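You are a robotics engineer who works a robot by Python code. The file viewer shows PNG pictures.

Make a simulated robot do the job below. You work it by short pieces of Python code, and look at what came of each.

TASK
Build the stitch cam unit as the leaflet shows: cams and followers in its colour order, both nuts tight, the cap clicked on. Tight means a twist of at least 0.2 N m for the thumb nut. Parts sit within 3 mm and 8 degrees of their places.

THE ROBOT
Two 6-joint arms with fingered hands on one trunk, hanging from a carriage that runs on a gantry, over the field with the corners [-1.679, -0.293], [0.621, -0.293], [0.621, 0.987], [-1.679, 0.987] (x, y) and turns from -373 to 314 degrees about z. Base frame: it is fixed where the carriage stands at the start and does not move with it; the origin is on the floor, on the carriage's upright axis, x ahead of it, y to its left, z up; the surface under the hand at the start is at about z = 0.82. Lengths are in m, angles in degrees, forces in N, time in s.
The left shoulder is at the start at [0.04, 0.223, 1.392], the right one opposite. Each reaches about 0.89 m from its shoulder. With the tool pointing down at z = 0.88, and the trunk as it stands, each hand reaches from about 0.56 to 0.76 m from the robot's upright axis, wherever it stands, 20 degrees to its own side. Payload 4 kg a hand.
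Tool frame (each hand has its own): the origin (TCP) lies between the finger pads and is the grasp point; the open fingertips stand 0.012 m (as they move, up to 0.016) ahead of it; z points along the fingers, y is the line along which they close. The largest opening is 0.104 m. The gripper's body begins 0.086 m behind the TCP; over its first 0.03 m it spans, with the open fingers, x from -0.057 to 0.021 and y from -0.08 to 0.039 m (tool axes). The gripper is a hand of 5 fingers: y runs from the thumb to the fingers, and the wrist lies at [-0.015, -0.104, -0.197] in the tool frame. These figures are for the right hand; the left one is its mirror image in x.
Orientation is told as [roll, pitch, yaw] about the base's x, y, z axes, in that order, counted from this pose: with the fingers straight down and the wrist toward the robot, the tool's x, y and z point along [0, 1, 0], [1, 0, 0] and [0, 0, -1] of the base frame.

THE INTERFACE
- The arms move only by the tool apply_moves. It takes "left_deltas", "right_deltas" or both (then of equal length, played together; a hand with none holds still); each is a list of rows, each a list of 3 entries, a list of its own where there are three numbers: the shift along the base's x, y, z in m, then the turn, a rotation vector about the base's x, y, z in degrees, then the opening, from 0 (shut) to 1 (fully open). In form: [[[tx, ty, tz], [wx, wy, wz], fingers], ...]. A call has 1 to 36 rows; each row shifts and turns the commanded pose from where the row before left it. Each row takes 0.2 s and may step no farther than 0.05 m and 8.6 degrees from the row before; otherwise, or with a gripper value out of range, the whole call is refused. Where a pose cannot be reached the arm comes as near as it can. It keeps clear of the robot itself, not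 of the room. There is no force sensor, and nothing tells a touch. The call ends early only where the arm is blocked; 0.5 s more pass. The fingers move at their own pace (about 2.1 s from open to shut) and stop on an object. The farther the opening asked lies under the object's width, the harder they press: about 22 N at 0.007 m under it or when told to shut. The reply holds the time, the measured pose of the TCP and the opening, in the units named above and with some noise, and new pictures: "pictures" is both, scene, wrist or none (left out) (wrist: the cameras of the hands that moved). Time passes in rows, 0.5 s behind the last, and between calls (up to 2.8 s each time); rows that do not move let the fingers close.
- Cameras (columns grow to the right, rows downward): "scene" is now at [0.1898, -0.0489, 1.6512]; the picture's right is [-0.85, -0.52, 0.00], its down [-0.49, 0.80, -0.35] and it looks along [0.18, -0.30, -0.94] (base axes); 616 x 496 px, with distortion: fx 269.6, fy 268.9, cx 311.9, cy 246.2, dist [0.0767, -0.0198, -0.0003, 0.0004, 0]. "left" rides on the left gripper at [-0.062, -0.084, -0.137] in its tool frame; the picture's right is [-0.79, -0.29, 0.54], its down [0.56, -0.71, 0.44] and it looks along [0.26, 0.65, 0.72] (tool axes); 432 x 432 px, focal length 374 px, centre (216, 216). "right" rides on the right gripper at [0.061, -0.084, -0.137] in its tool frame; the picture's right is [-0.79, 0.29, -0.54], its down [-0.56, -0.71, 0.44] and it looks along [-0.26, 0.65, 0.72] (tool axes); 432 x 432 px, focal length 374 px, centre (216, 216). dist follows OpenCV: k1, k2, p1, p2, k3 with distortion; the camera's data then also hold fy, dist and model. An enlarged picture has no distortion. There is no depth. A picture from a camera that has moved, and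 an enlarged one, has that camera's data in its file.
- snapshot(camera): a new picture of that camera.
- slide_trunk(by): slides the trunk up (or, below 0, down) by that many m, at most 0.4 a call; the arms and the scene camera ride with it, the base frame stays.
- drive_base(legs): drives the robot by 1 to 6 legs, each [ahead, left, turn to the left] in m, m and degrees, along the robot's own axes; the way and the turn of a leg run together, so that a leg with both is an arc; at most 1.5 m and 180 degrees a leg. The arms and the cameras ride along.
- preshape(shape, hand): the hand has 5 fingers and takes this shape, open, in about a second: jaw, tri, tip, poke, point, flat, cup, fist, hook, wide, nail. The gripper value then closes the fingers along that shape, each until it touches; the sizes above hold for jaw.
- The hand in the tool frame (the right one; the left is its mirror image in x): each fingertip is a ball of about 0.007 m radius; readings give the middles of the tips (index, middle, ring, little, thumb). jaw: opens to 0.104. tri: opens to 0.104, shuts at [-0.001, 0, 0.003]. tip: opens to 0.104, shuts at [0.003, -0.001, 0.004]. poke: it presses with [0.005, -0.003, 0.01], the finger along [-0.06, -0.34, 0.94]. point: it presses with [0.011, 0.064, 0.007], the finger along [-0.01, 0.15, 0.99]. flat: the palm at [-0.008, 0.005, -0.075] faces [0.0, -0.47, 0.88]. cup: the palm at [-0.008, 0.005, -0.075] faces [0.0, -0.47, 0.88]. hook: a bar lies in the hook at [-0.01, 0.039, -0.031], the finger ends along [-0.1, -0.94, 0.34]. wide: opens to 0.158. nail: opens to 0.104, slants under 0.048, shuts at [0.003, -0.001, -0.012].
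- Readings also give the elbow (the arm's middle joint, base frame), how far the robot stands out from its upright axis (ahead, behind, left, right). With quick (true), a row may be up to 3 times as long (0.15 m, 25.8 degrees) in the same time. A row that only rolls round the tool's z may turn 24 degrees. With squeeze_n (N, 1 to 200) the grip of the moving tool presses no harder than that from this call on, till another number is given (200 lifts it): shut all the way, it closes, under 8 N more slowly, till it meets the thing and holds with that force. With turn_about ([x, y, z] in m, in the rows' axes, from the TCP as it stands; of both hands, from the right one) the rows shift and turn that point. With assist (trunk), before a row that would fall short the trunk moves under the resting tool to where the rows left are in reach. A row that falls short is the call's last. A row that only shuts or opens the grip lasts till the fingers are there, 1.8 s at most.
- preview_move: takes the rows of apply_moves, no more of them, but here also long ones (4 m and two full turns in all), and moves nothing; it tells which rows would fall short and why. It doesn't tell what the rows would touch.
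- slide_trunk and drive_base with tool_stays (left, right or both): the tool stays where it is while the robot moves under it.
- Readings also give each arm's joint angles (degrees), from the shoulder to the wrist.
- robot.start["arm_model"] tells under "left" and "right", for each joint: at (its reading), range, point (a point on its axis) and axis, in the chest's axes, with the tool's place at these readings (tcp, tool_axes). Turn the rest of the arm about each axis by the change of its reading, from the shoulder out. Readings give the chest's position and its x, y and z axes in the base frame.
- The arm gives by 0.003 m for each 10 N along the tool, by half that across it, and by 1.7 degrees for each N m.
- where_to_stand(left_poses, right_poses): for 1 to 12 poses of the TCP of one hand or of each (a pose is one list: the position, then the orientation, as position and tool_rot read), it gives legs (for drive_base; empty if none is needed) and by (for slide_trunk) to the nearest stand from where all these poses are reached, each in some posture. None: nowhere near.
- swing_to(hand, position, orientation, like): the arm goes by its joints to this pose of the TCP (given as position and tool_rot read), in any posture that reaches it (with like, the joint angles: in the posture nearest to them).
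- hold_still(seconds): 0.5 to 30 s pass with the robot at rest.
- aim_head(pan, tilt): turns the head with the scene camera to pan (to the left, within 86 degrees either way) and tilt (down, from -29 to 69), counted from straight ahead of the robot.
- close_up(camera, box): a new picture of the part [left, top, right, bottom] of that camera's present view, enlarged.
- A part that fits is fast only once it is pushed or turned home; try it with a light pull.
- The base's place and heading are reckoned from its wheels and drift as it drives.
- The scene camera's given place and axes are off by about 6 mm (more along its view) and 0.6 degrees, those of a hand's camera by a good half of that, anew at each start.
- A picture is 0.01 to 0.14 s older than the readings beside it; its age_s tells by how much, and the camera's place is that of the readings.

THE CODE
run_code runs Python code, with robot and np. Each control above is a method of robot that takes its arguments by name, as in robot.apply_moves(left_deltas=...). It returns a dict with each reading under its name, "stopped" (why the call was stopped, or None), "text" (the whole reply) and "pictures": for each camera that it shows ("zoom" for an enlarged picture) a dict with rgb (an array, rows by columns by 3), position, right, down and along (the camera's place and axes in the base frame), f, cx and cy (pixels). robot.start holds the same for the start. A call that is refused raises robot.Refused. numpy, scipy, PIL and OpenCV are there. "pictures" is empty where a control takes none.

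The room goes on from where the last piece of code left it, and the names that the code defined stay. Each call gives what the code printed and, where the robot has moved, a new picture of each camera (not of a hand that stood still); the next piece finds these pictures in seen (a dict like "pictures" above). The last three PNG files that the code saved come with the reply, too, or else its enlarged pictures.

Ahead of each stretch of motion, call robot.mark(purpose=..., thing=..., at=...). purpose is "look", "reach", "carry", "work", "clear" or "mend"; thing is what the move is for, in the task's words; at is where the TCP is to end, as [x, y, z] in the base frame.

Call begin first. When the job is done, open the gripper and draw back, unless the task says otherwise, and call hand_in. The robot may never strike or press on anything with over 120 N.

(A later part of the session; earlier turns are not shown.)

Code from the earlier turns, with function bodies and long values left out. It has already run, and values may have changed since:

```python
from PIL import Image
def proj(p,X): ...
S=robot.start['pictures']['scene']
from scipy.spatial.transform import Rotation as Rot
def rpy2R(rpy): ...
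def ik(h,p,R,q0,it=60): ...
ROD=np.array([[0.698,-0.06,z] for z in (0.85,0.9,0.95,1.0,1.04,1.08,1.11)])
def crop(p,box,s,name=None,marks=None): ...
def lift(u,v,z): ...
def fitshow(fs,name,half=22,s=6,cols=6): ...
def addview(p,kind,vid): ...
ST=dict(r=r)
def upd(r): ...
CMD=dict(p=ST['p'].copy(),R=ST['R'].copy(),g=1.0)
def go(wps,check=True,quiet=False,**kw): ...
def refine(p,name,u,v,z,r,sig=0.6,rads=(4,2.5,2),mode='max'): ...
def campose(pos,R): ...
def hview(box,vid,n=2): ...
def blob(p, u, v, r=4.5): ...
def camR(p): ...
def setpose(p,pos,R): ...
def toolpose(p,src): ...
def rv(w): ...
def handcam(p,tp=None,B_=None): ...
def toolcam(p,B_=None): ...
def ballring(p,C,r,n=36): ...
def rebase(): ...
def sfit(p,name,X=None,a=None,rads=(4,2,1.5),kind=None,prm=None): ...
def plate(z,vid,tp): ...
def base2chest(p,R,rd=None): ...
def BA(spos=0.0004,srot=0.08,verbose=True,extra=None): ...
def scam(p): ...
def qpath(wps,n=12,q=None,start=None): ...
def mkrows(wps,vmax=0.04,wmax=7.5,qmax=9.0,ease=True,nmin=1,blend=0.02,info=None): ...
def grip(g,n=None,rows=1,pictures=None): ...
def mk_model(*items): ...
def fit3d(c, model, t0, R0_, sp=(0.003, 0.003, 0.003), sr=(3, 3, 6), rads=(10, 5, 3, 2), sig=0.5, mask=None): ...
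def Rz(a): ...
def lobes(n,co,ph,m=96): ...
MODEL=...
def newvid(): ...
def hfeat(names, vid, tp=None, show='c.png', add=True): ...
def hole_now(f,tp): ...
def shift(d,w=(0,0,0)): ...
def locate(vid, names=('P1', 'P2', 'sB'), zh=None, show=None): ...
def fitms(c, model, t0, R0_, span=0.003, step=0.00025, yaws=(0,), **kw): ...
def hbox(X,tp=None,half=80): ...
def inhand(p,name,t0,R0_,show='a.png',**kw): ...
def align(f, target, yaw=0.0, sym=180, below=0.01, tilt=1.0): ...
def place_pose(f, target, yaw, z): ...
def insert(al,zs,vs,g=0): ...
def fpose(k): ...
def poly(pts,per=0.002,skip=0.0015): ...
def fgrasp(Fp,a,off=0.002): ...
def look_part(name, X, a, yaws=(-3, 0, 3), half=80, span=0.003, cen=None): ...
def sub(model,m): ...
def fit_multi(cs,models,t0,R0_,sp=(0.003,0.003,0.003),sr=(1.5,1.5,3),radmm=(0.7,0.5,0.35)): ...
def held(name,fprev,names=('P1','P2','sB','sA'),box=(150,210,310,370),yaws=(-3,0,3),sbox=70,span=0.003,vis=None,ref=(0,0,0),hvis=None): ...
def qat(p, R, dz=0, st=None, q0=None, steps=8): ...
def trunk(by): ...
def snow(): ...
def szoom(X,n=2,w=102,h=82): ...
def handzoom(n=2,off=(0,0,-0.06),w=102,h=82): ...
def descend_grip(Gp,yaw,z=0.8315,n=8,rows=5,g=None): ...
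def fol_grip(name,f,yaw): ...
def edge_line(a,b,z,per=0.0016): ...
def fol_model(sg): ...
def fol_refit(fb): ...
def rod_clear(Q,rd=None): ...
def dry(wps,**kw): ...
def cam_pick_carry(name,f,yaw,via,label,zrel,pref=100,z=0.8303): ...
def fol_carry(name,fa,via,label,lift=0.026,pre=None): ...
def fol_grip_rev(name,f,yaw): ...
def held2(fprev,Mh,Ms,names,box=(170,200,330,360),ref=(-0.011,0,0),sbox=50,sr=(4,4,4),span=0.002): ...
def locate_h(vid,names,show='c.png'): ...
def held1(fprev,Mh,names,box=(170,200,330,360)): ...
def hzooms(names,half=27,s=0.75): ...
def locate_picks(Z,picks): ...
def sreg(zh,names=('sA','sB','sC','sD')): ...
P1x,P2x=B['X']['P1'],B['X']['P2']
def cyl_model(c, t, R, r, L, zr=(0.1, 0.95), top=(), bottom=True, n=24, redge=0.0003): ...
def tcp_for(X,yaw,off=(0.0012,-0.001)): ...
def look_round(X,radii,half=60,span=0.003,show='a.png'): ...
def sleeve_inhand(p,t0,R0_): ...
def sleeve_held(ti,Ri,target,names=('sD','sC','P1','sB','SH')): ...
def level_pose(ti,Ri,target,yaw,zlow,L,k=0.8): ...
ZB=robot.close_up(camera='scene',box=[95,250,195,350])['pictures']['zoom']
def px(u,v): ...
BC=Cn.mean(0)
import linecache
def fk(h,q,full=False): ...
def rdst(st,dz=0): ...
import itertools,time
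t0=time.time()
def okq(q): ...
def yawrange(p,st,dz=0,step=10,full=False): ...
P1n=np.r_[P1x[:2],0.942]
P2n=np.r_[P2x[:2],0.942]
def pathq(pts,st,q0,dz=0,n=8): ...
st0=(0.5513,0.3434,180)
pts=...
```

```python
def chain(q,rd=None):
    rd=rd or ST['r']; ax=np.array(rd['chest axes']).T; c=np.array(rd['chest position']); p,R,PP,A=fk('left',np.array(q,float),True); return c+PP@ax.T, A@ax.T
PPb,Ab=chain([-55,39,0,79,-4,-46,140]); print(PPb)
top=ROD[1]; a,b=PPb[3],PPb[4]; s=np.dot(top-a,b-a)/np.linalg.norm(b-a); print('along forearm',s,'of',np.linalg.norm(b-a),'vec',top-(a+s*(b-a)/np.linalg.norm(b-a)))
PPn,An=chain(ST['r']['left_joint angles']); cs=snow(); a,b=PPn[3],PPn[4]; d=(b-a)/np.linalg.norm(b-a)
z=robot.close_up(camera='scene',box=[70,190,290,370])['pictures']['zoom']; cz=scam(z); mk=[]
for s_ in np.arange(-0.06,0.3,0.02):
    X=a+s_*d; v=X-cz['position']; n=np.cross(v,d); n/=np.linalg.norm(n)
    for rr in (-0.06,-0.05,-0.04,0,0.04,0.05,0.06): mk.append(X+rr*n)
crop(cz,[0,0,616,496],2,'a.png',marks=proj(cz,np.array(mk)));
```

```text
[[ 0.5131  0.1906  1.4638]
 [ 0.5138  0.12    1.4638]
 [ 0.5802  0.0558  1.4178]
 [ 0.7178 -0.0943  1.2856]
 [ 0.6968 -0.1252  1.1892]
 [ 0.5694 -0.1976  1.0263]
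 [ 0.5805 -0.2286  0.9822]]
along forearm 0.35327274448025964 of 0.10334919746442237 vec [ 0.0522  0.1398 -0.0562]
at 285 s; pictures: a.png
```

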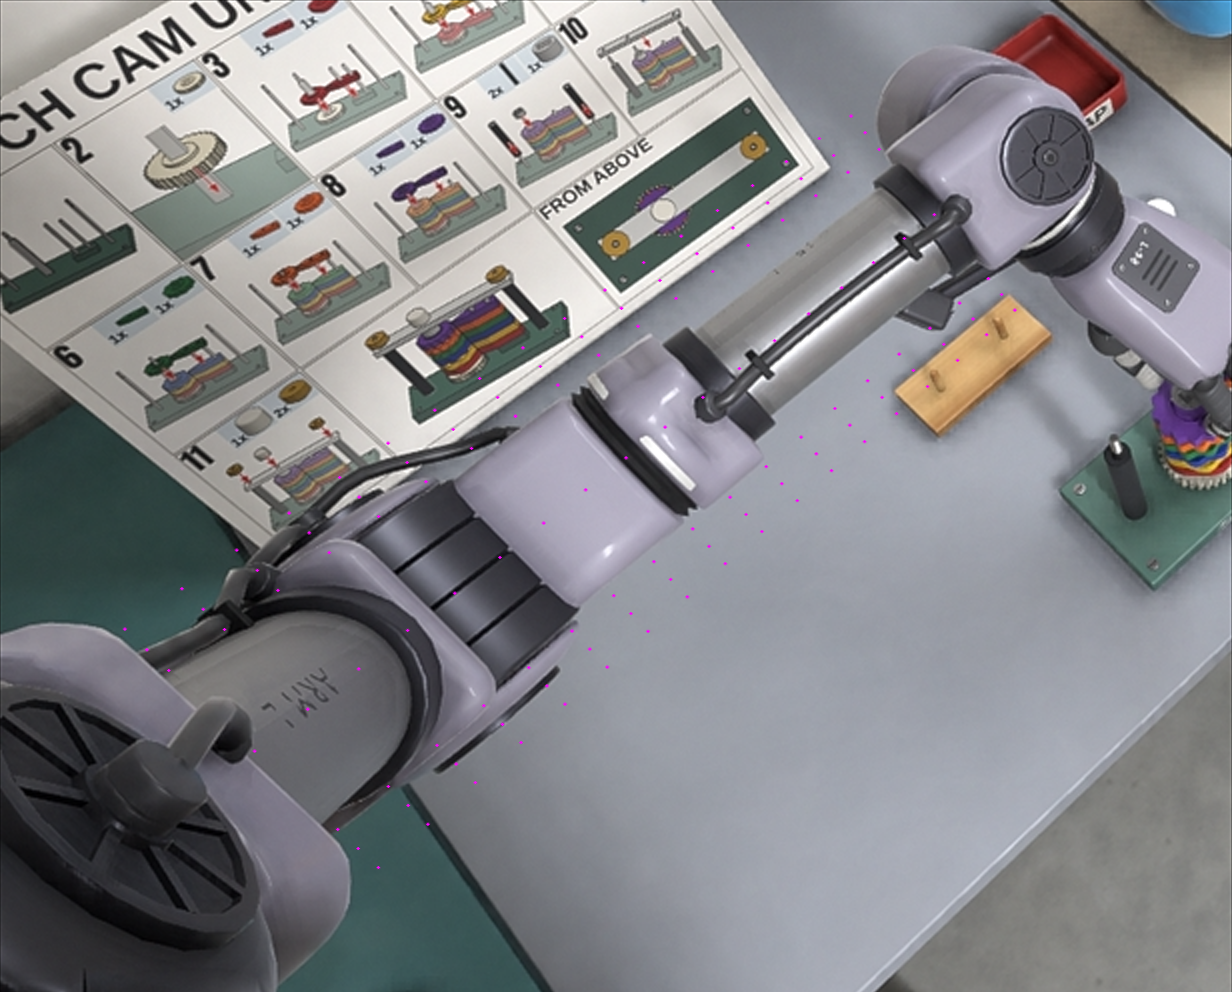

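```python
HB=[0.083,0.027,-0.083]
MODEL['bar']=mk_model((poly([(-0.095,-0.0131),(0.095,-0.0131),(0.095,0.0131),(-0.095,0.0131)],per=0.003),None,[0,0,0],0),*[('circ',[0.0037],[h,0,0],16) for h in HB])
fb0=fitms(scam(ZB),MODEL['bar'],BC,Rz(198.1),sp=(0.003,0.003,0.0001),sr=(0.1,0.1,2),span=0.002); ab=Rot.from_matrix(fb0['R']).as_euler('ZYX',degrees=True)[0]%360; print(fb0['t'],ab,fb0['inl'])
yb=ab+90; G=tcp_for(fb0['t'],yb,off=(0.001,0.0))
wp=[(np.r_[CMD['p'][:2],0.978],106,0.33),((0.25,-0.12,0.975),195,0.36),((0.40,-0.22,0.895),268,0.40),((0.50,-0.28,0.868),yb,0.40),((G[0],G[1],0.858),yb,0.40)]
dry(wp,blend=0.02,qmax=8)
```

```text
[ 0.5768 -0.3043  0.8287] 197.9530910505413 1.0
30 rows; q min [-61.  32.   0.  86. -12. -85. -79.] max [  2.  55.   0. 117.  72. -34. 144.] end [-61.  45.   0.  86.  -2. -49. 144.] ik err 0.0000 rod [0.155 0.115 0.107 0.14  0.199 0.199]
   every row is in reach
at 285 s; pictures: scene
```

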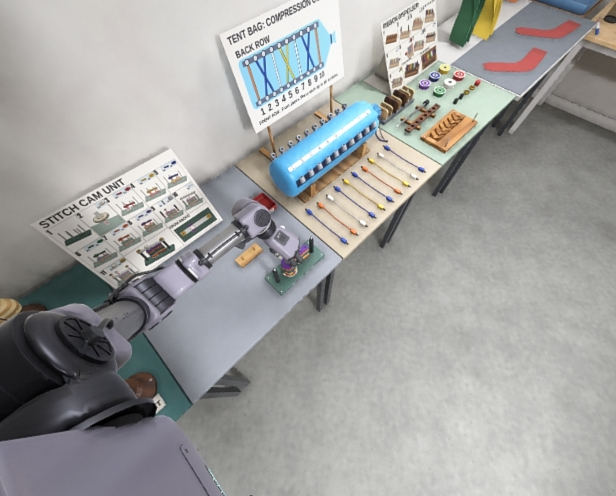

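```python
robot.mark(purpose="reach",thing="bar",at=[G[0],G[1],0.831])
r=go(wp,blend=0.02,qmax=8)
pb=hview([200,130,432,362],newvid()); Mb=sub(MODEL['bar'],MODEL['bar'][0][:,0]>-0.005)
fb=fitms(handcam(pb),Mb,fb0['t'],fb0['R'],sp=(0.003,0.003,0.0005),sr=(0.2,0.2,2),yaws=(-1,0,1),span=0.004)
ab=Rot.from_matrix(fb['R']).as_euler('ZYX',degrees=True)[0]%360; print((fb['t']-fb0['t'])*1e3,ab,fb['inl'])
crop(pb,[0,0,432,432],2,'a.png',marks=fb['pts']);
```

```text
t=291.1 30 rows; at [ 0.5777 -0.307   0.8604] [-0.5, 0.0, -72.3] err mm [ 1.9 -2.4  2.4] w 0.0404 q [-62.1, 45.6, 0.0, 86.5, -2.2, -47.7, 145.7] chest [0.5513, 0.3434, 1.4638]
[ 0.4635 -1.4176 -0.7155] 198.04884471651098 0.9339622641509434
at 291 s; pictures: scene, left, a.png
```

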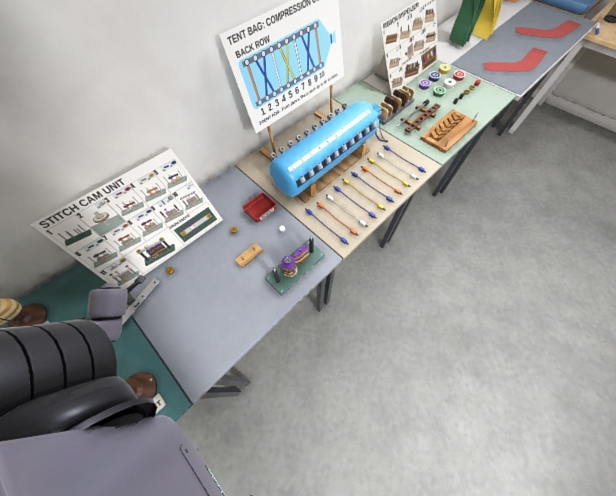

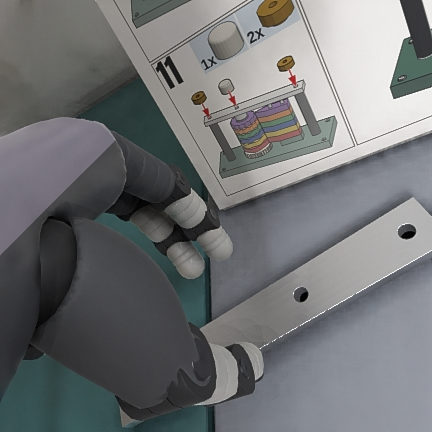

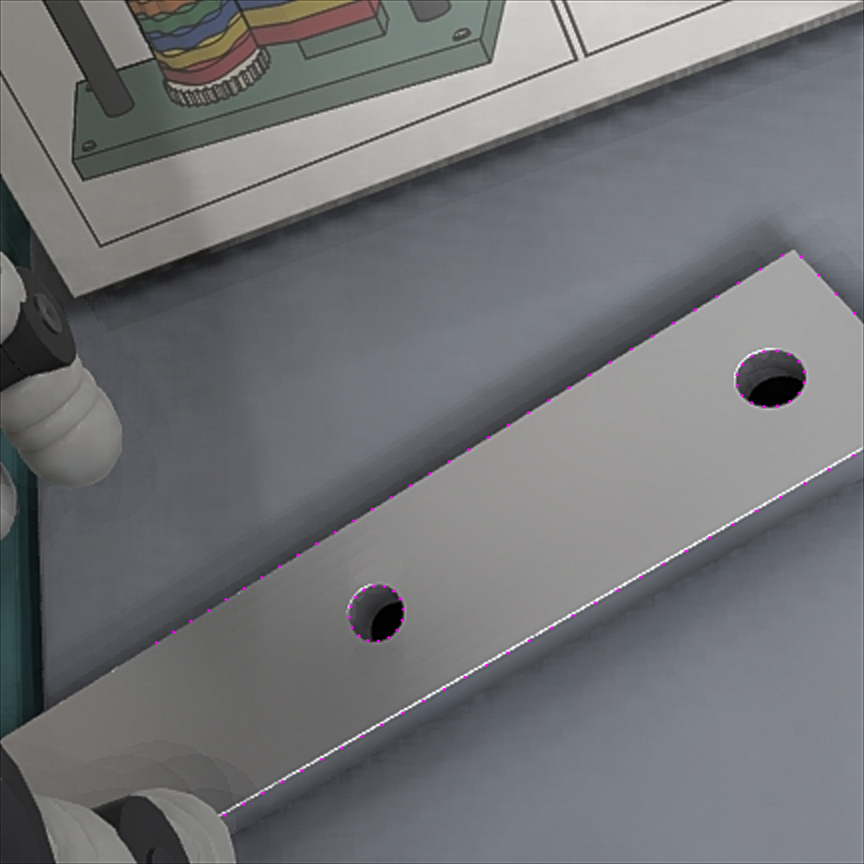

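```python
ZA=szoom(np.array([0.11,-0.027,0.90]),2); ZN2=szoom(np.array([0.13,-0.25,0.83]),2); ZN1=szoom(np.array([0.436,-0.33,0.83]),2)
ch=handcam(pb); th=np.linspace(0,2*np.pi,30); mk=[]
for hx in HB[:2]:
    for tt in (0.006,0.007,0.008):
        mk.append(fb['t']+(np.c_[hx+0.0036*np.cos(th),0.0036*np.sin(th),-tt+0*th])@fb['R'].T)
a1=crop(pb,[160,280,220,340],10,marks=proj(ch,np.vstack(mk))); a2=crop(pb,[355,160,415,220],10,marks=proj(ch,np.vstack(mk)))
Image.fromarray(np.hstack([a1,a2])).save('a.png')
Image.fromarray(np.hstack([crop(ZA,[0,0,616,496],1.5),crop(ZN2,[0,0,616,496],1.5)])).save('b.png')
```

```text
at 291 s; pictures: a.png, b.png
```

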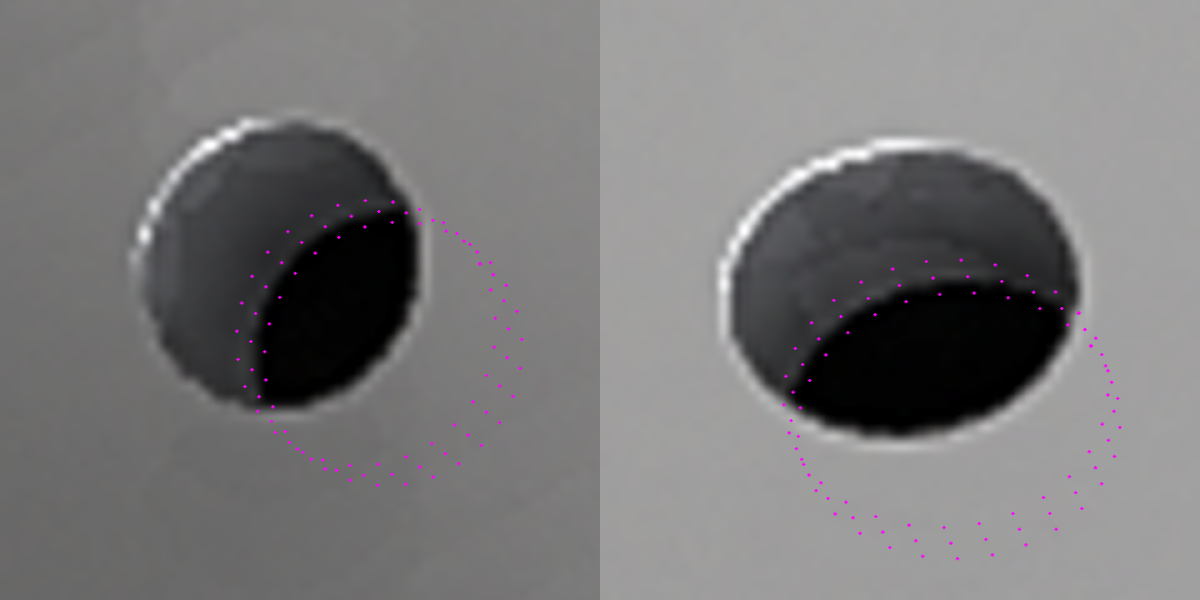

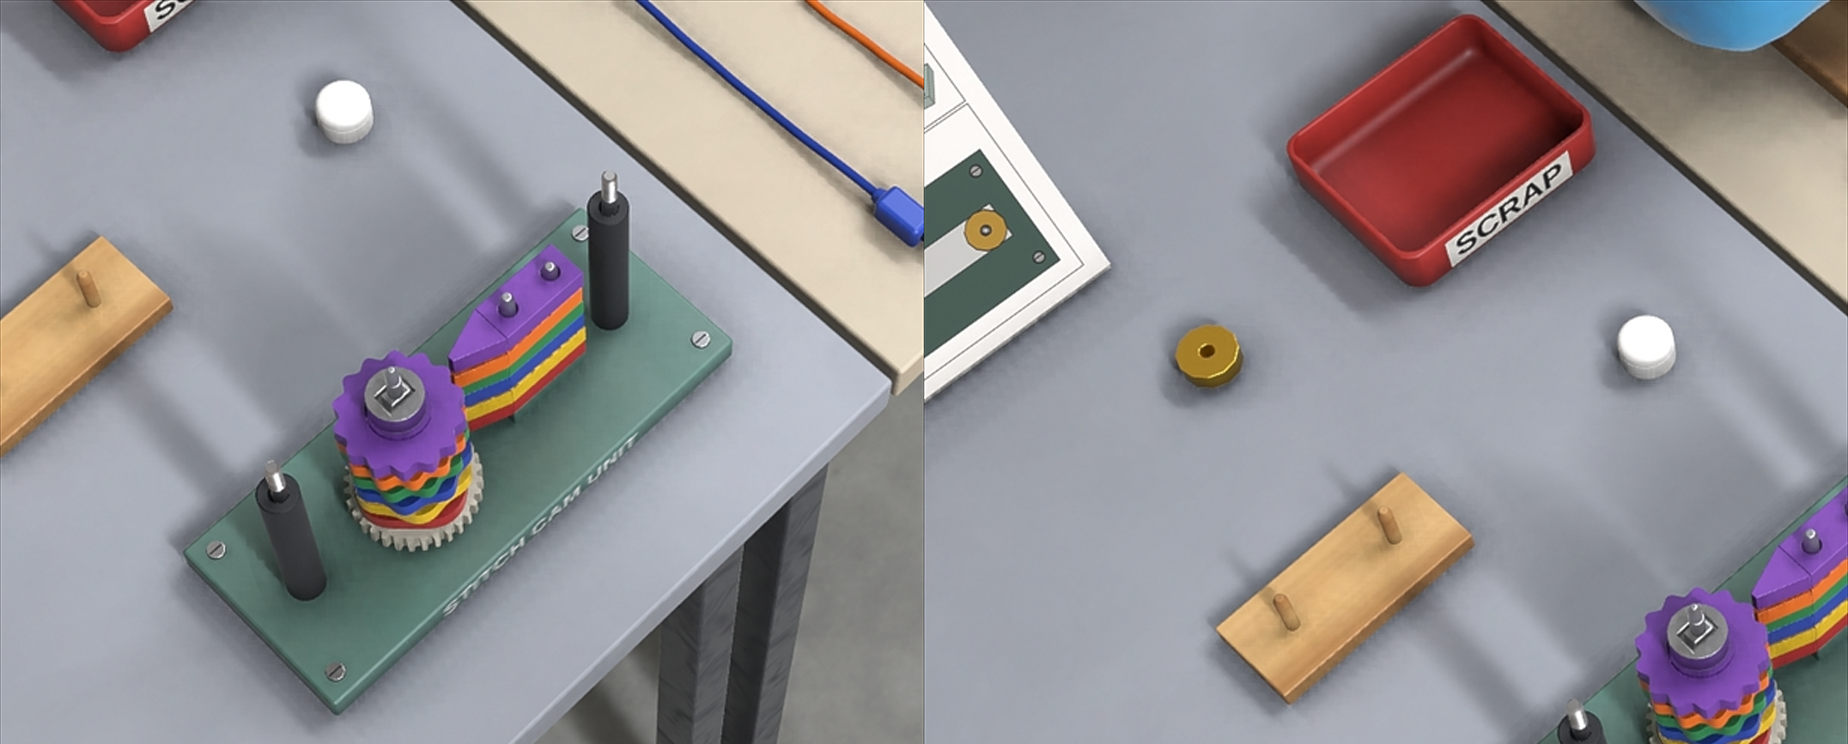

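```python
yb=ab+90; G=tcp_for(fb['t'],yb,off=(0.001,0.0005)); G[:2]-=0.6*np.array([0.0019,-0.0024])
r=go([((G[0],G[1],0.8292),yb,0.40)],vmax=0.010,qmax=4)
print(ST['R'].T@(fb['t']-ST['p'])*1e3, rod_clear(r['left_joint angles']))
pb2=hview([150,140,432,422],newvid()); f_=fitms(toolcam(pb2),Mb,ST['R'].T@(fb['t']-ST['p']),ST['R'].T@fb['R'],sp=(0.003,0.003,0.002),sr=(0.3,0.3,2),span=0.003)
print(f_['t']*1e3,f_['v'],f_['sd'],f_['inl'],r['left_fingertips']); crop(pb2,[0,0,432,432],2,'a.png',marks=f_['pts']);
```

```text
t=292.2 4 rows; at [ 0.5767 -0.3049  0.8318] [-0.4, 0.0, -72.4] err mm [ 1.7 -0.8  2.6] w 0.0404 q [-54.6, 39.9, 0.0, 79.4, -4.4, -45.8, 139.8] chest [0.5513, 0.3433, 1.4639]
[0.323  0.9092 3.8076] [0.181 0.107 0.089 0.14  0.197 0.197]
[1.4309 0.0734 3.6364] [-1.1158 -0.8275  0.1597 -0.047  -0.0121 -0.0634] [0.075  0.2316 0.4018 0.2363 0.2712 0.1623] 0.9716981132075472 [[-0.0085, 0.0266, 0.0039], [0.0093, 0.0278, 0.0039], [0.0257, -0.0074, -0.0545], [0.0418, -0.0102, -0.0621], [0.0007, -0.0291, 0.0032]]
at 292 s; pictures: scene, left, a.png
```

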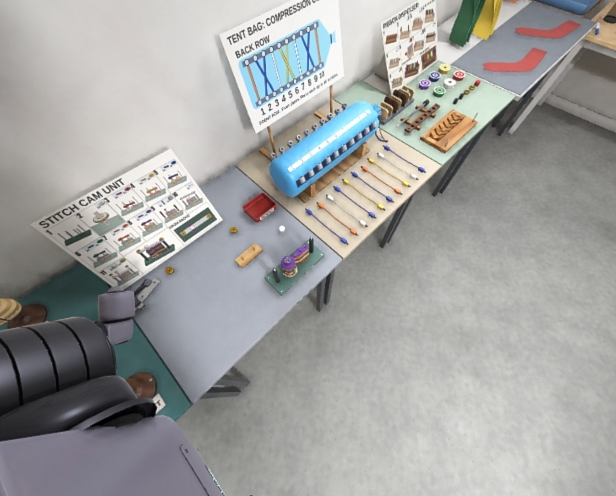

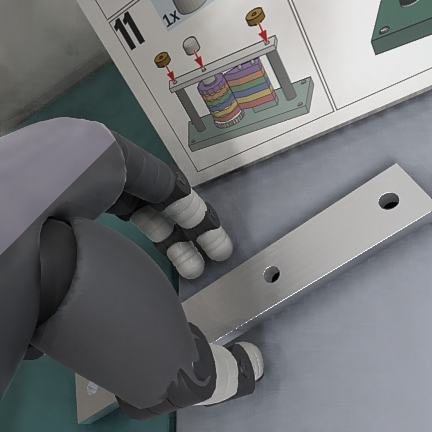

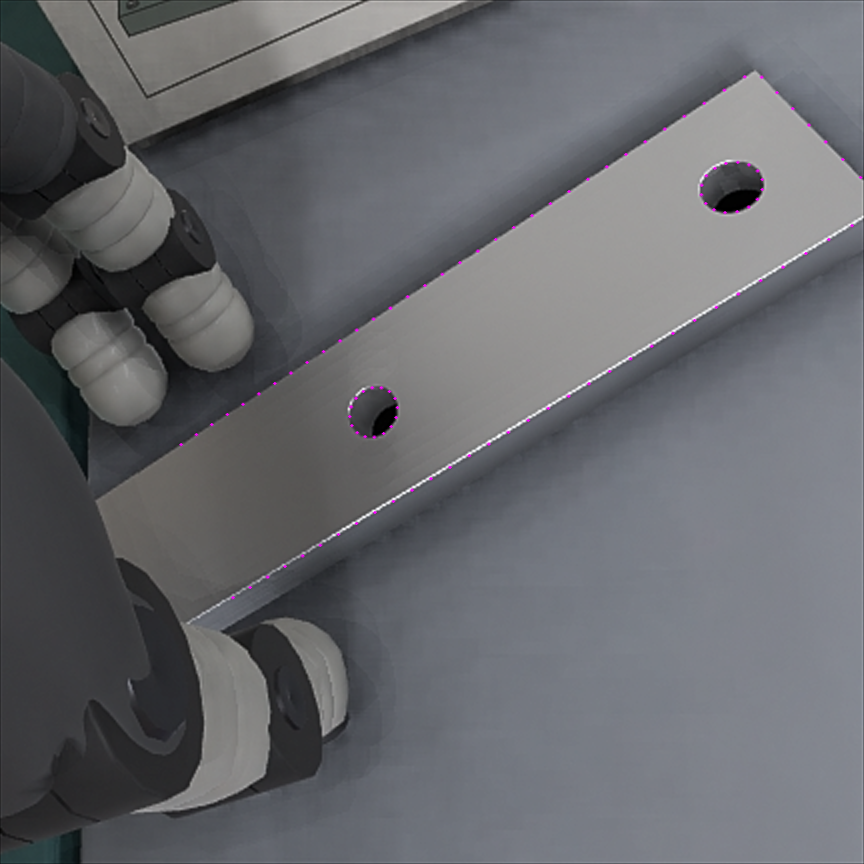

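```python
Rt=rv(np.radians(0.5)*np.array([-0.951,-0.309,0]))@CMD['R']
r=go([(CMD['p']+[0,0,-0.0024],Rt,0.40)],vmax=0.004,ease=False)
pb2=hview([150,140,432,422],newvid()); f_=fitms(toolcam(pb2),Mb,f_['t'],f_['R'],sp=(0.003,0.003,0.002),sr=(0.7,0.7,2),span=0.003); print(f_['t']*1e3,f_['v'],f_['inl'])
if f_['t'][2]<0.0029:
    r=grip(0.0,12,rows=4)
    pb2=hview([150,140,432,422],newvid()); fa=fitms(toolcam(pb2),Mb,f_['t'],f_['R'],sp=(0.003,0.003,0.002),sr=(1.5,1.5,3),span=0.004,yaws=(-2,-1,0,1,2)); print(fa['t']*1e3,fa['v'],fa['inl']); crop(pb2,[0,0,432,432],2,'a.png',marks=fa['pts'])
```

```text
t=292.7 1 rows; at [ 0.5763 -0.3051  0.8317] [-0.3, -0.1, -71.8] err mm [ 1.3 -1.   4.9] w 0.0415 q [-54.2, 39.8, 0.0, 79.4, -4.1, -46.6, 139.6] chest [0.5513, 0.3431, 1.464]
[ 1.6418 -0.6821  3.2757] [-0.2191 -0.7551  0.3567 -0.2071 -0.0793 -0.2657] 0.9622641509433962
at 293 s; pictures: scene, 888_zoom.png, 889_zoom.png
```

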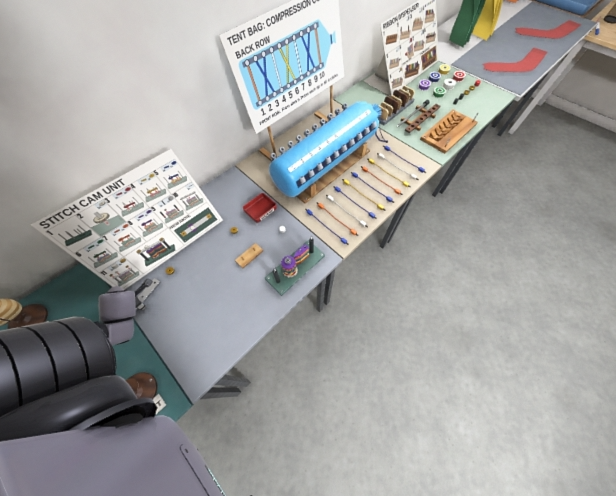

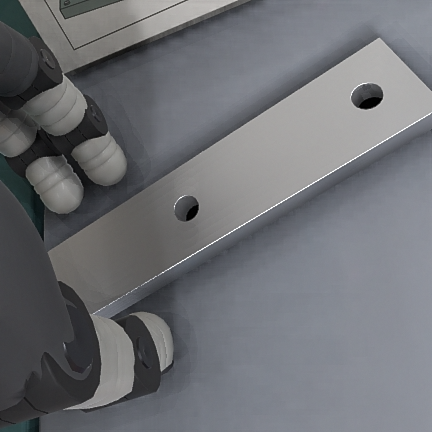

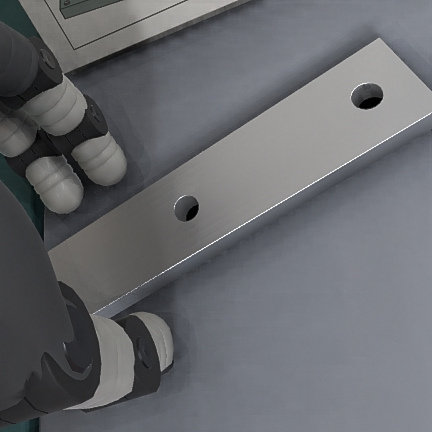

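```python
r=upd(robot.apply_moves(left_deltas=[[[0,0,0.0008],[0,0,0],0.0]]+[[[0,0,0],[0,0,0],0.0]]*6,squeeze_n=12)); CMD['p']=CMD['p']+[0,0,0.0008]; CMD['g']=0
print(r['clock'],r['left_gripper_width'],ST['p'],r['left_tool_rot'],r['left_fingertips'])
pb2=hview([150,140,432,422],newvid()); fa=fitms(toolcam(pb2),Mb,f_['t'],f_['R'],sp=(0.003,0.003,0.002),sr=(1.5,1.5,3),span=0.004,yaws=(-2,-1,0,1,2)); print(fa['t']*1e3,fa['v'],fa['inl']); crop(pb2,[0,0,432,432],2,'a.png',marks=fa['pts']);
```

```text
294.6 0.0187 [ 0.5753 -0.304   0.8318] [-0.2, 0.1, -71.9] [[-0.0066, 0.0126, 0.004], [0.0102, 0.0131, 0.0038], [0.0264, -0.0079, -0.06], [0.0417, -0.0101, -0.0662], [0.0013, -0.0229, 0.0029]]
[ 2.0909 -4.1246  3.2397] [-0.4565 -3.4417  0.0106  0.0768 -0.1012  0.1468] 0.8867924528301887
at 295 s; pictures: scene, left, a.png
```

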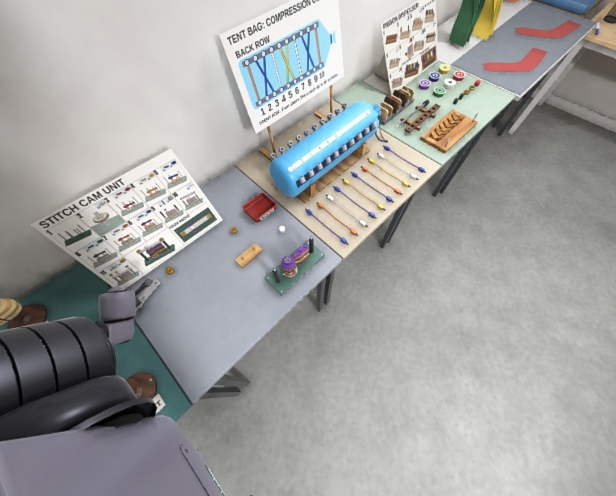

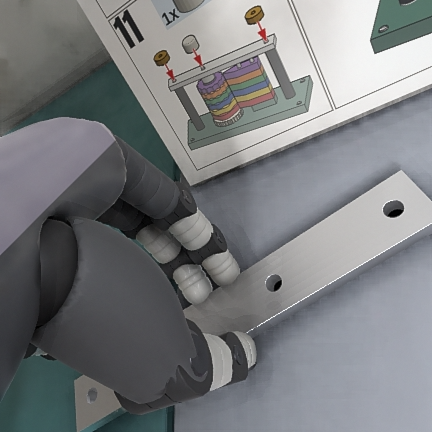

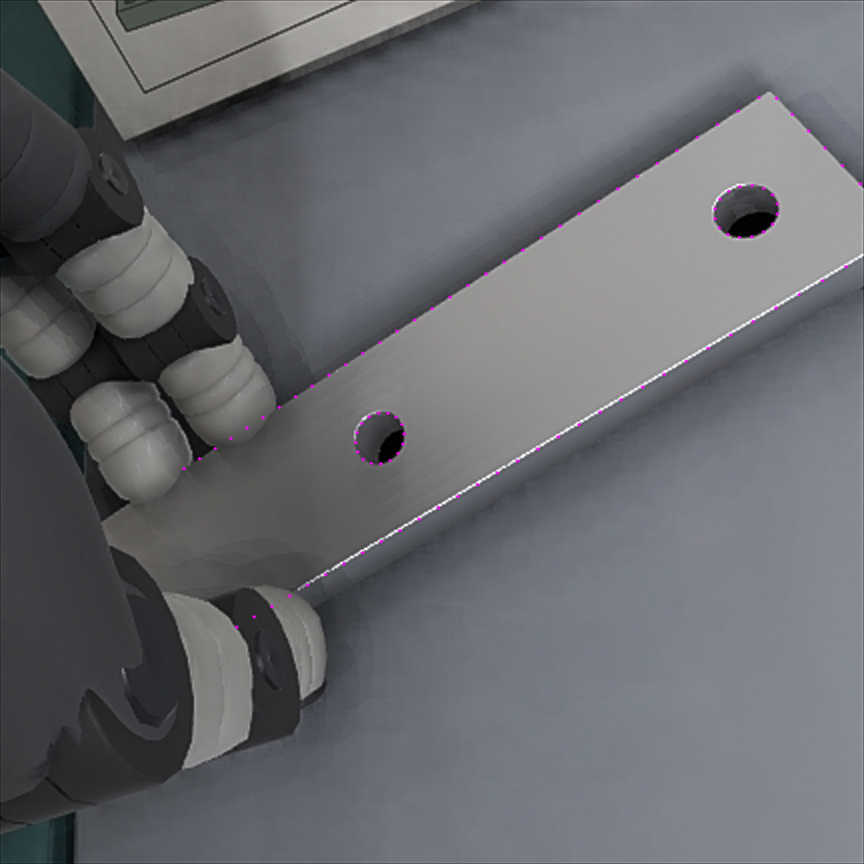

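```python
robot.mark(purpose="carry",thing="bar",at=[0.11,-0.027,0.934])
r=go([(CMD['p']+[0,0,0.012],None,0)],vmax=0.004,ease=False)
print(r['left_fingertips'])
def barhand(f,box=(150,140,432,422),show='a.png',span=0.003):
    p=hview(list(box),newvid()); g=fitms(toolcam(p),Mb,f['t'],f['R'],sp=(0.003,0.003,0.003),sr=(3,3,3),span=span,yaws=(-1,0,1)); print('in tool',(g['t']*1e3).round(2),'change',g['v'].round(2),'inl %.2f'%g['inl']); crop(p,[0,0,432,432],2,show,marks=g['pts']); g['pic']=p; return g
fa2=barhand(fa)
```

```text
t=295.7 3 rows; at [ 0.575  -0.3071  0.8416] [-0.2, -0.3, -71.7] err mm [-0. -3.  2.] w 0.0145 q [-56.4, 41.5, 0.0, 81.9, -3.3, -47.7, 141.2] chest [0.5514, 0.3435, 1.4638]
[[-0.0055, 0.0101, 0.0032], [0.01, 0.0094, 0.0028], [0.0271, -0.0043, -0.0646], [0.043, -0.0076, -0.0705], [0.0009, -0.0176, 0.0021]]
in tool [ 2.66 -7.12  3.56] change [-0.58 -2.99 -0.34  3.44  1.25 -1.29] inl 0.49
at 296 s; pictures: scene, left, a.png
```

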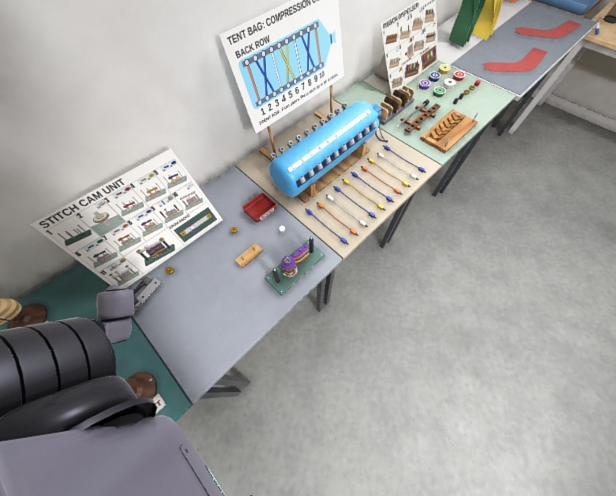

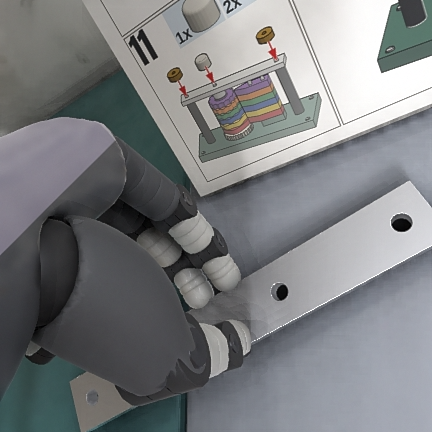

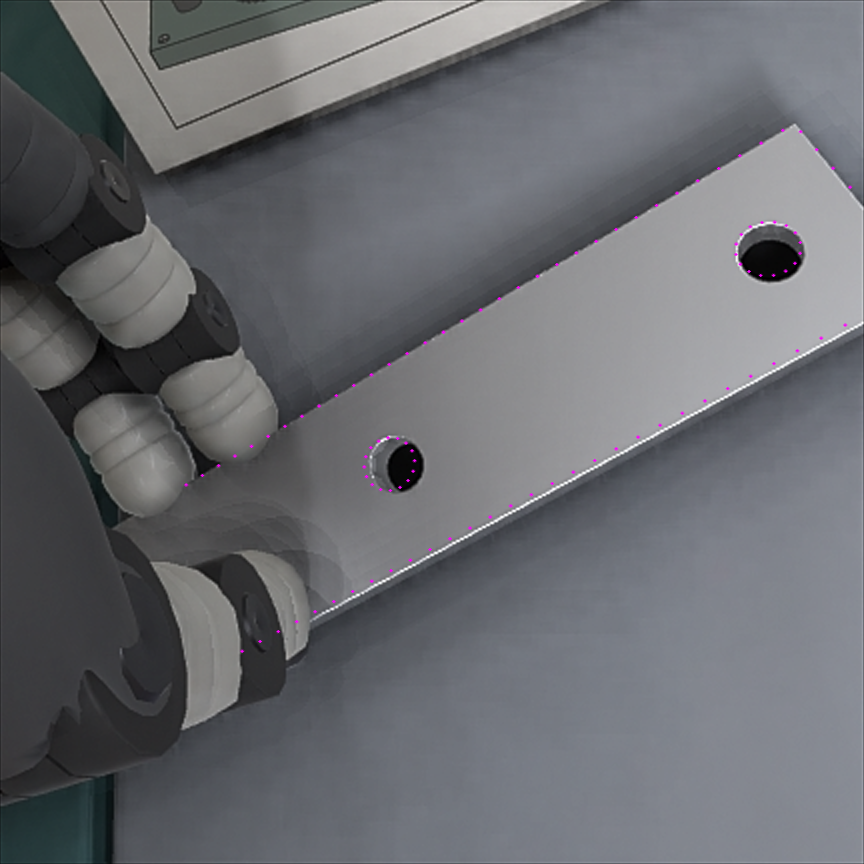

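```python
robot.mark(purpose="mend",thing="bar",at=[0.576,-0.305,0.85])
r=upd(robot.apply_moves(left_deltas=[[[0,0,-0.004],[0,0,0],0.0],[[0,0,-0.003],[0,0,0],0.2],[[0,0,0],[0,0,0],0.38],[[0,0,0],[0,0,0],0.38]])); CMD['p']=CMD['p']+[0,0,-0.007]; CMD['g']=0.38
print(r['left_gripper_width'],ST['p'])
r=go([(CMD['p']+[0,0,0.018],None,0.38)],vmax=0.01,ease=False)
pb=hview([150,140,432,422],newvid())
fb=fitms(handcam(pb),Mb,fb['t'],fb['R'],sp=(0.003,0.003,0.0005),sr=(0.2,0.2,2),yaws=(-2,-1,0,1,2),span=0.006)
ab=Rot.from_matrix(fb['R']).as_euler('ZYX',degrees=True)[0]%360; print(fb['t'],ab,fb['inl'])
crop(pb,[0,0,432,432],2,'a.png',marks=fb['pts']);
```

```text
0.0402 [ 0.5756 -0.3064  0.8346]
t=298.5 2 rows; at [ 0.5767 -0.3054  0.8527] [-0.2, -0.5, -71.9] err mm [ 1.7 -1.3  2.1] w 0.0399 q [-59.4, 43.5, 0.0, 84.9, -2.6, -48.6, 143.5] chest [0.5514, 0.3434, 1.4638]
[ 0.577  -0.3014  0.8282] 195.77651668396373 0.8962264150943396
at 298 s; pictures: scene, left, a.png
```

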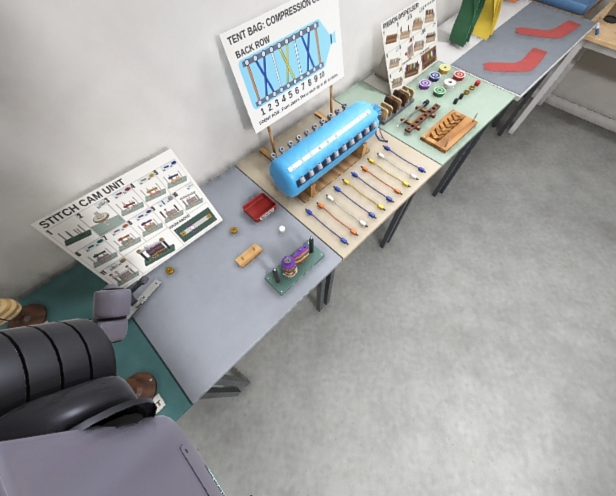

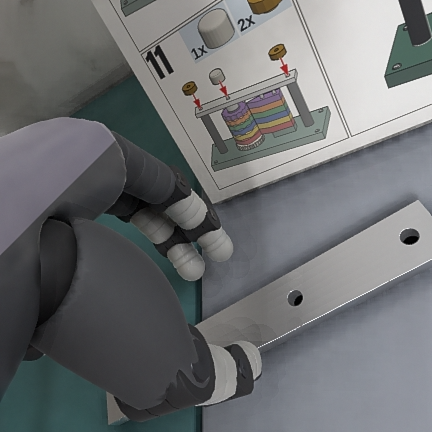

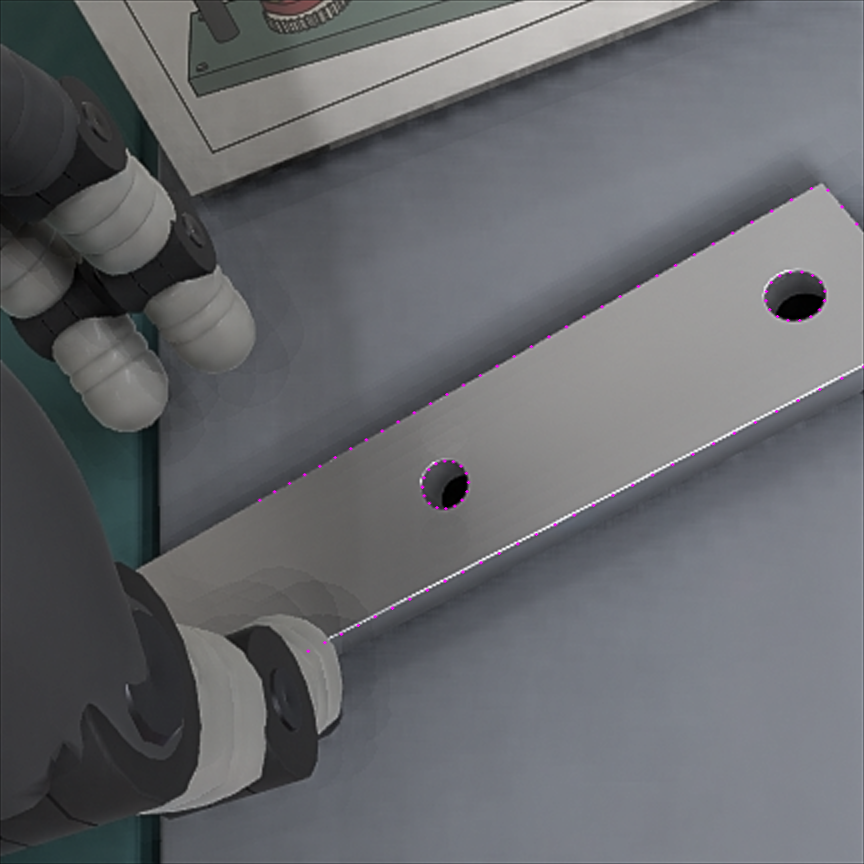

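```python
r=upd(robot.preshape(shape='nail',hand='left')); CMD['g']=1.0; print(r['left_gripper_width'],r['left_fingertips'])
r=grip(0.36,rows=1); print(r['left_fingertips'])
pn=hview([130,190,330,390],newvid()); c=toolcam(pn); T=np.array(r['left_fingertips'])
crop(pn,[0,0,432,432],2,'a.png',marks=proj(c,T[[0,4]]));
```

```text
0.0981 [[-0.0109, 0.0576, 0.0028], [0.0094, -0.0041, -0.0432], [0.0253, -0.0081, -0.0558], [0.0424, -0.0098, -0.0619], [-0.001, -0.0576, 0.0022]]
t=301.1 w 0.0376 at [ 0.5765 -0.3052  0.8524] [-0.2, -0.5, -71.9] tips [[-0.0078, 0.0241, -0.0119], [0.0089, -0.0022, -0.047], [0.0008, -0.0257, -0.0132]] None
[[-0.0078, 0.0241, -0.0119], [0.0089, -0.0022, -0.047], [0.0253, -0.0081, -0.0558], [0.0424, -0.0098, -0.0619], [0.0008, -0.0257, -0.0132]]
at 301 s; pictures: scene, a.png
```

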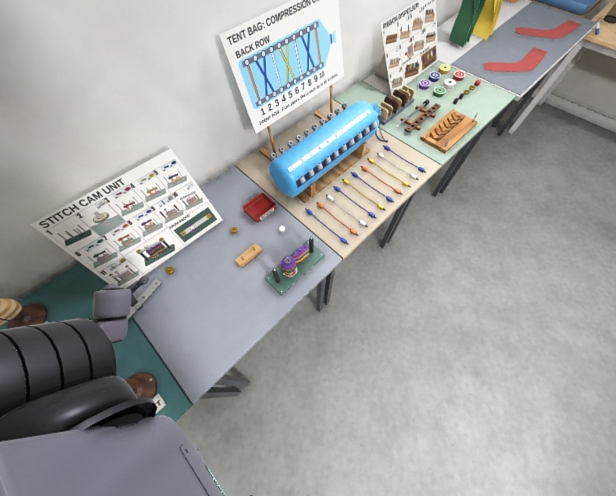

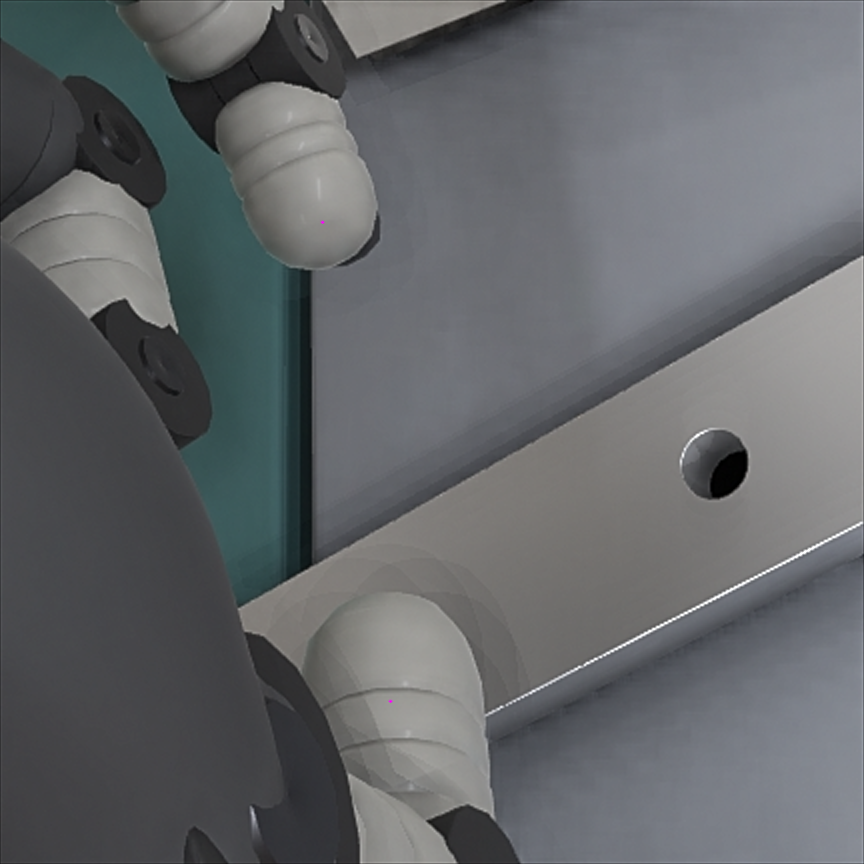

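```python
yn=ab+90+10.5; Rn=rpy2R([0,0,yn])@rv(np.radians([-1.2,0,0])); mid=np.array([-0.0033,-0.0008,-0.0125])
G=fb['t']-Rn@mid; G[:2]-=np.array([0.0014,-0.001])
print(G,yn)
wp=[((G[0],G[1],0.835),Rn,0.36),((G[0],G[1],0.8135),Rn,0.36)]
dry(wp,vmax=0.01)
```

```text
[ 0.5791 -0.2999  0.8157] 296.27651668396373
5 rows; q min [-59.  36.   0.  76.  -3. -54. 139.] max [-48.  43.   0.  84.   1. -49. 143.] end [-48.  36.   0.  76.  -1. -52. 139.] ik err 0.0000 rod [0.15  0.079 0.074 0.141 0.198 0.198]
   every row is in reach
at 301 s; pictures: scene
```

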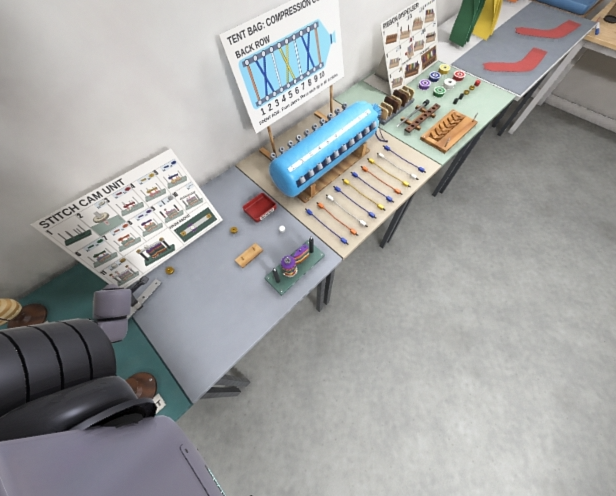

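```python
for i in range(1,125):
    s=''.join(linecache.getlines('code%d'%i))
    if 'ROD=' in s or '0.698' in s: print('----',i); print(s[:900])
pr=robot.snapshot(camera='right')['pictures']['right']; Image.fromarray(pr['rgb']).save('a.png')
names=[k for k,v in globals().items() if isinstance(v,dict) and 'rgb' in v and 'position' in v]
for k in names:
    p_=globals()[k]
    try:
        u,v=proj(p_,ROD[1]); h,w=p_['rgb'].shape[:2]
        if 0<u<w and 0<v<h and np.dot(ROD[1]-p_['position'],p_['along'])>0: print(k,np.round(p_['position'],2),round(u),round(v),round(p_['f']))
    except Exception as e: pass
```

```text
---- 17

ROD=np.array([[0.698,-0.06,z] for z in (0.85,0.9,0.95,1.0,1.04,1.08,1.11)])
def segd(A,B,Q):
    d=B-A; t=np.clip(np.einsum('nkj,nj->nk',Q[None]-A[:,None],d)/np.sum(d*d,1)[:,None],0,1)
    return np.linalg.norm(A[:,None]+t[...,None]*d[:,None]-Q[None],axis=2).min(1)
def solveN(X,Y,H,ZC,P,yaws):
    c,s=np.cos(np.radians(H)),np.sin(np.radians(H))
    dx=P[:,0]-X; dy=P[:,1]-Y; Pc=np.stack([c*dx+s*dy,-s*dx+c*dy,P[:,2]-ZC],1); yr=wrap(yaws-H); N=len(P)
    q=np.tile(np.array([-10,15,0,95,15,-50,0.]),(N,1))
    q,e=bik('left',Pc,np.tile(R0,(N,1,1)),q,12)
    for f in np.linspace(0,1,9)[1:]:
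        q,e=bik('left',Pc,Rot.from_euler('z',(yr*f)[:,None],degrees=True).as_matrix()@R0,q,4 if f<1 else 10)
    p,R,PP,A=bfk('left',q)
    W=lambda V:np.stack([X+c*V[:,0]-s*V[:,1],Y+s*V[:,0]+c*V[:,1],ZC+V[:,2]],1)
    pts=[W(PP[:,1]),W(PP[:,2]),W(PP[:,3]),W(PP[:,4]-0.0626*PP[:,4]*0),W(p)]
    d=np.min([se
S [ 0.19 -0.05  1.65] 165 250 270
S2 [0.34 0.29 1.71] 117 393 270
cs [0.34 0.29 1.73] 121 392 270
at 301 s; pictures: a.png
```

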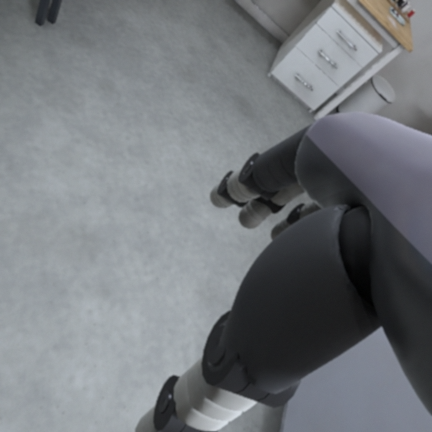

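```python
ims=[]
for k in names:
    p_=globals()[k]
    try:
        u,v=proj(p_,ROD[-1]); h,w=p_['rgb'].shape[:2]
        if 0<u<w and 0<v<h and np.dot(ROD[-1]-p_['position'],p_['along'])>0: print(k,np.round(p_['position'],2),round(u),round(v),round(p_['f'])); ims.append(k)
    except Exception as e: pass
u,v=proj(S,ROD[3]); crop(S,[int(u)-70,int(v)-70,int(u)+70,int(v)+70],6,'a.png',marks=proj(S,ROD));
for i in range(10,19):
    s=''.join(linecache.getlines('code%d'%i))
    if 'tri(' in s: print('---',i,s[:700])
```

```text
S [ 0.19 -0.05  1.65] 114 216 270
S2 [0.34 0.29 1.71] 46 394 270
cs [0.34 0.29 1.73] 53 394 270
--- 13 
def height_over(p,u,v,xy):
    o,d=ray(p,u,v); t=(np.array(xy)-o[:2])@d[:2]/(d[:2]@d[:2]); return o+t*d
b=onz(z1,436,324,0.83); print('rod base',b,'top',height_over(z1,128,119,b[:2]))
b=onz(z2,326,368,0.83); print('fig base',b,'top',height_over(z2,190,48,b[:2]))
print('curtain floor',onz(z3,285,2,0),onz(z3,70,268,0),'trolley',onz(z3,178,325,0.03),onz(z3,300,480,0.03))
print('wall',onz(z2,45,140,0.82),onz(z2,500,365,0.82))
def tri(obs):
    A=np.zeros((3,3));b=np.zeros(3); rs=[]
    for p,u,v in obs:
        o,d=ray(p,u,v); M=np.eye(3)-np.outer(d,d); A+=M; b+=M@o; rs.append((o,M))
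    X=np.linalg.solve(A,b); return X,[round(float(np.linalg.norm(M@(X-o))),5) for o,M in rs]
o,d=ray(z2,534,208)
at 301 s; pictures: a.png
```

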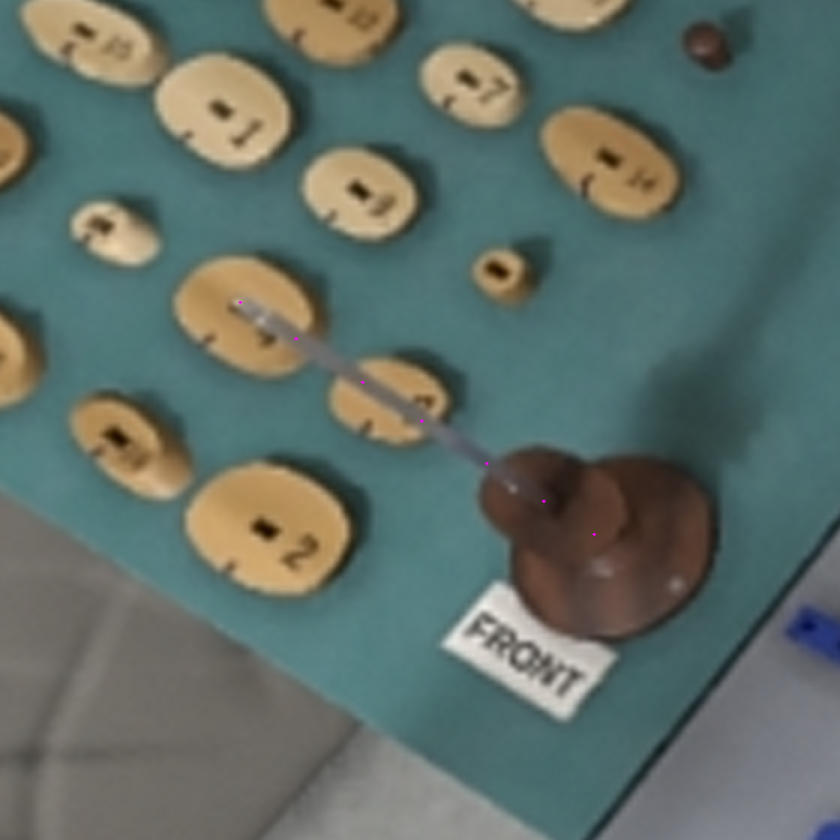

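```python
zr=robot.close_up(camera='scene',box=[95,345,195,425])['pictures']['zoom']; cz=scam(zr); th=np.linspace(0,2*np.pi,40)
mk=np.r_[np.c_[0.698+0.045*np.cos(th),-0.06+0.045*np.sin(th),0.825+0*th],np.c_[0.698+0.028*np.cos(th),-0.06+0.028*np.sin(th),0.90+0*th],ROD]
u,v=proj(S,ROD[1]); Image.fromarray(np.hstack([crop(cz,[0,0,616,496],1.4,marks=proj(cz,mk))[:690],crop(S,[int(u)-35,int(v)-35,int(u)+34,int(v)+34],10,marks=proj(S,mk))])).save('a.png')
```

```text
at 301 s; pictures: a.png
```

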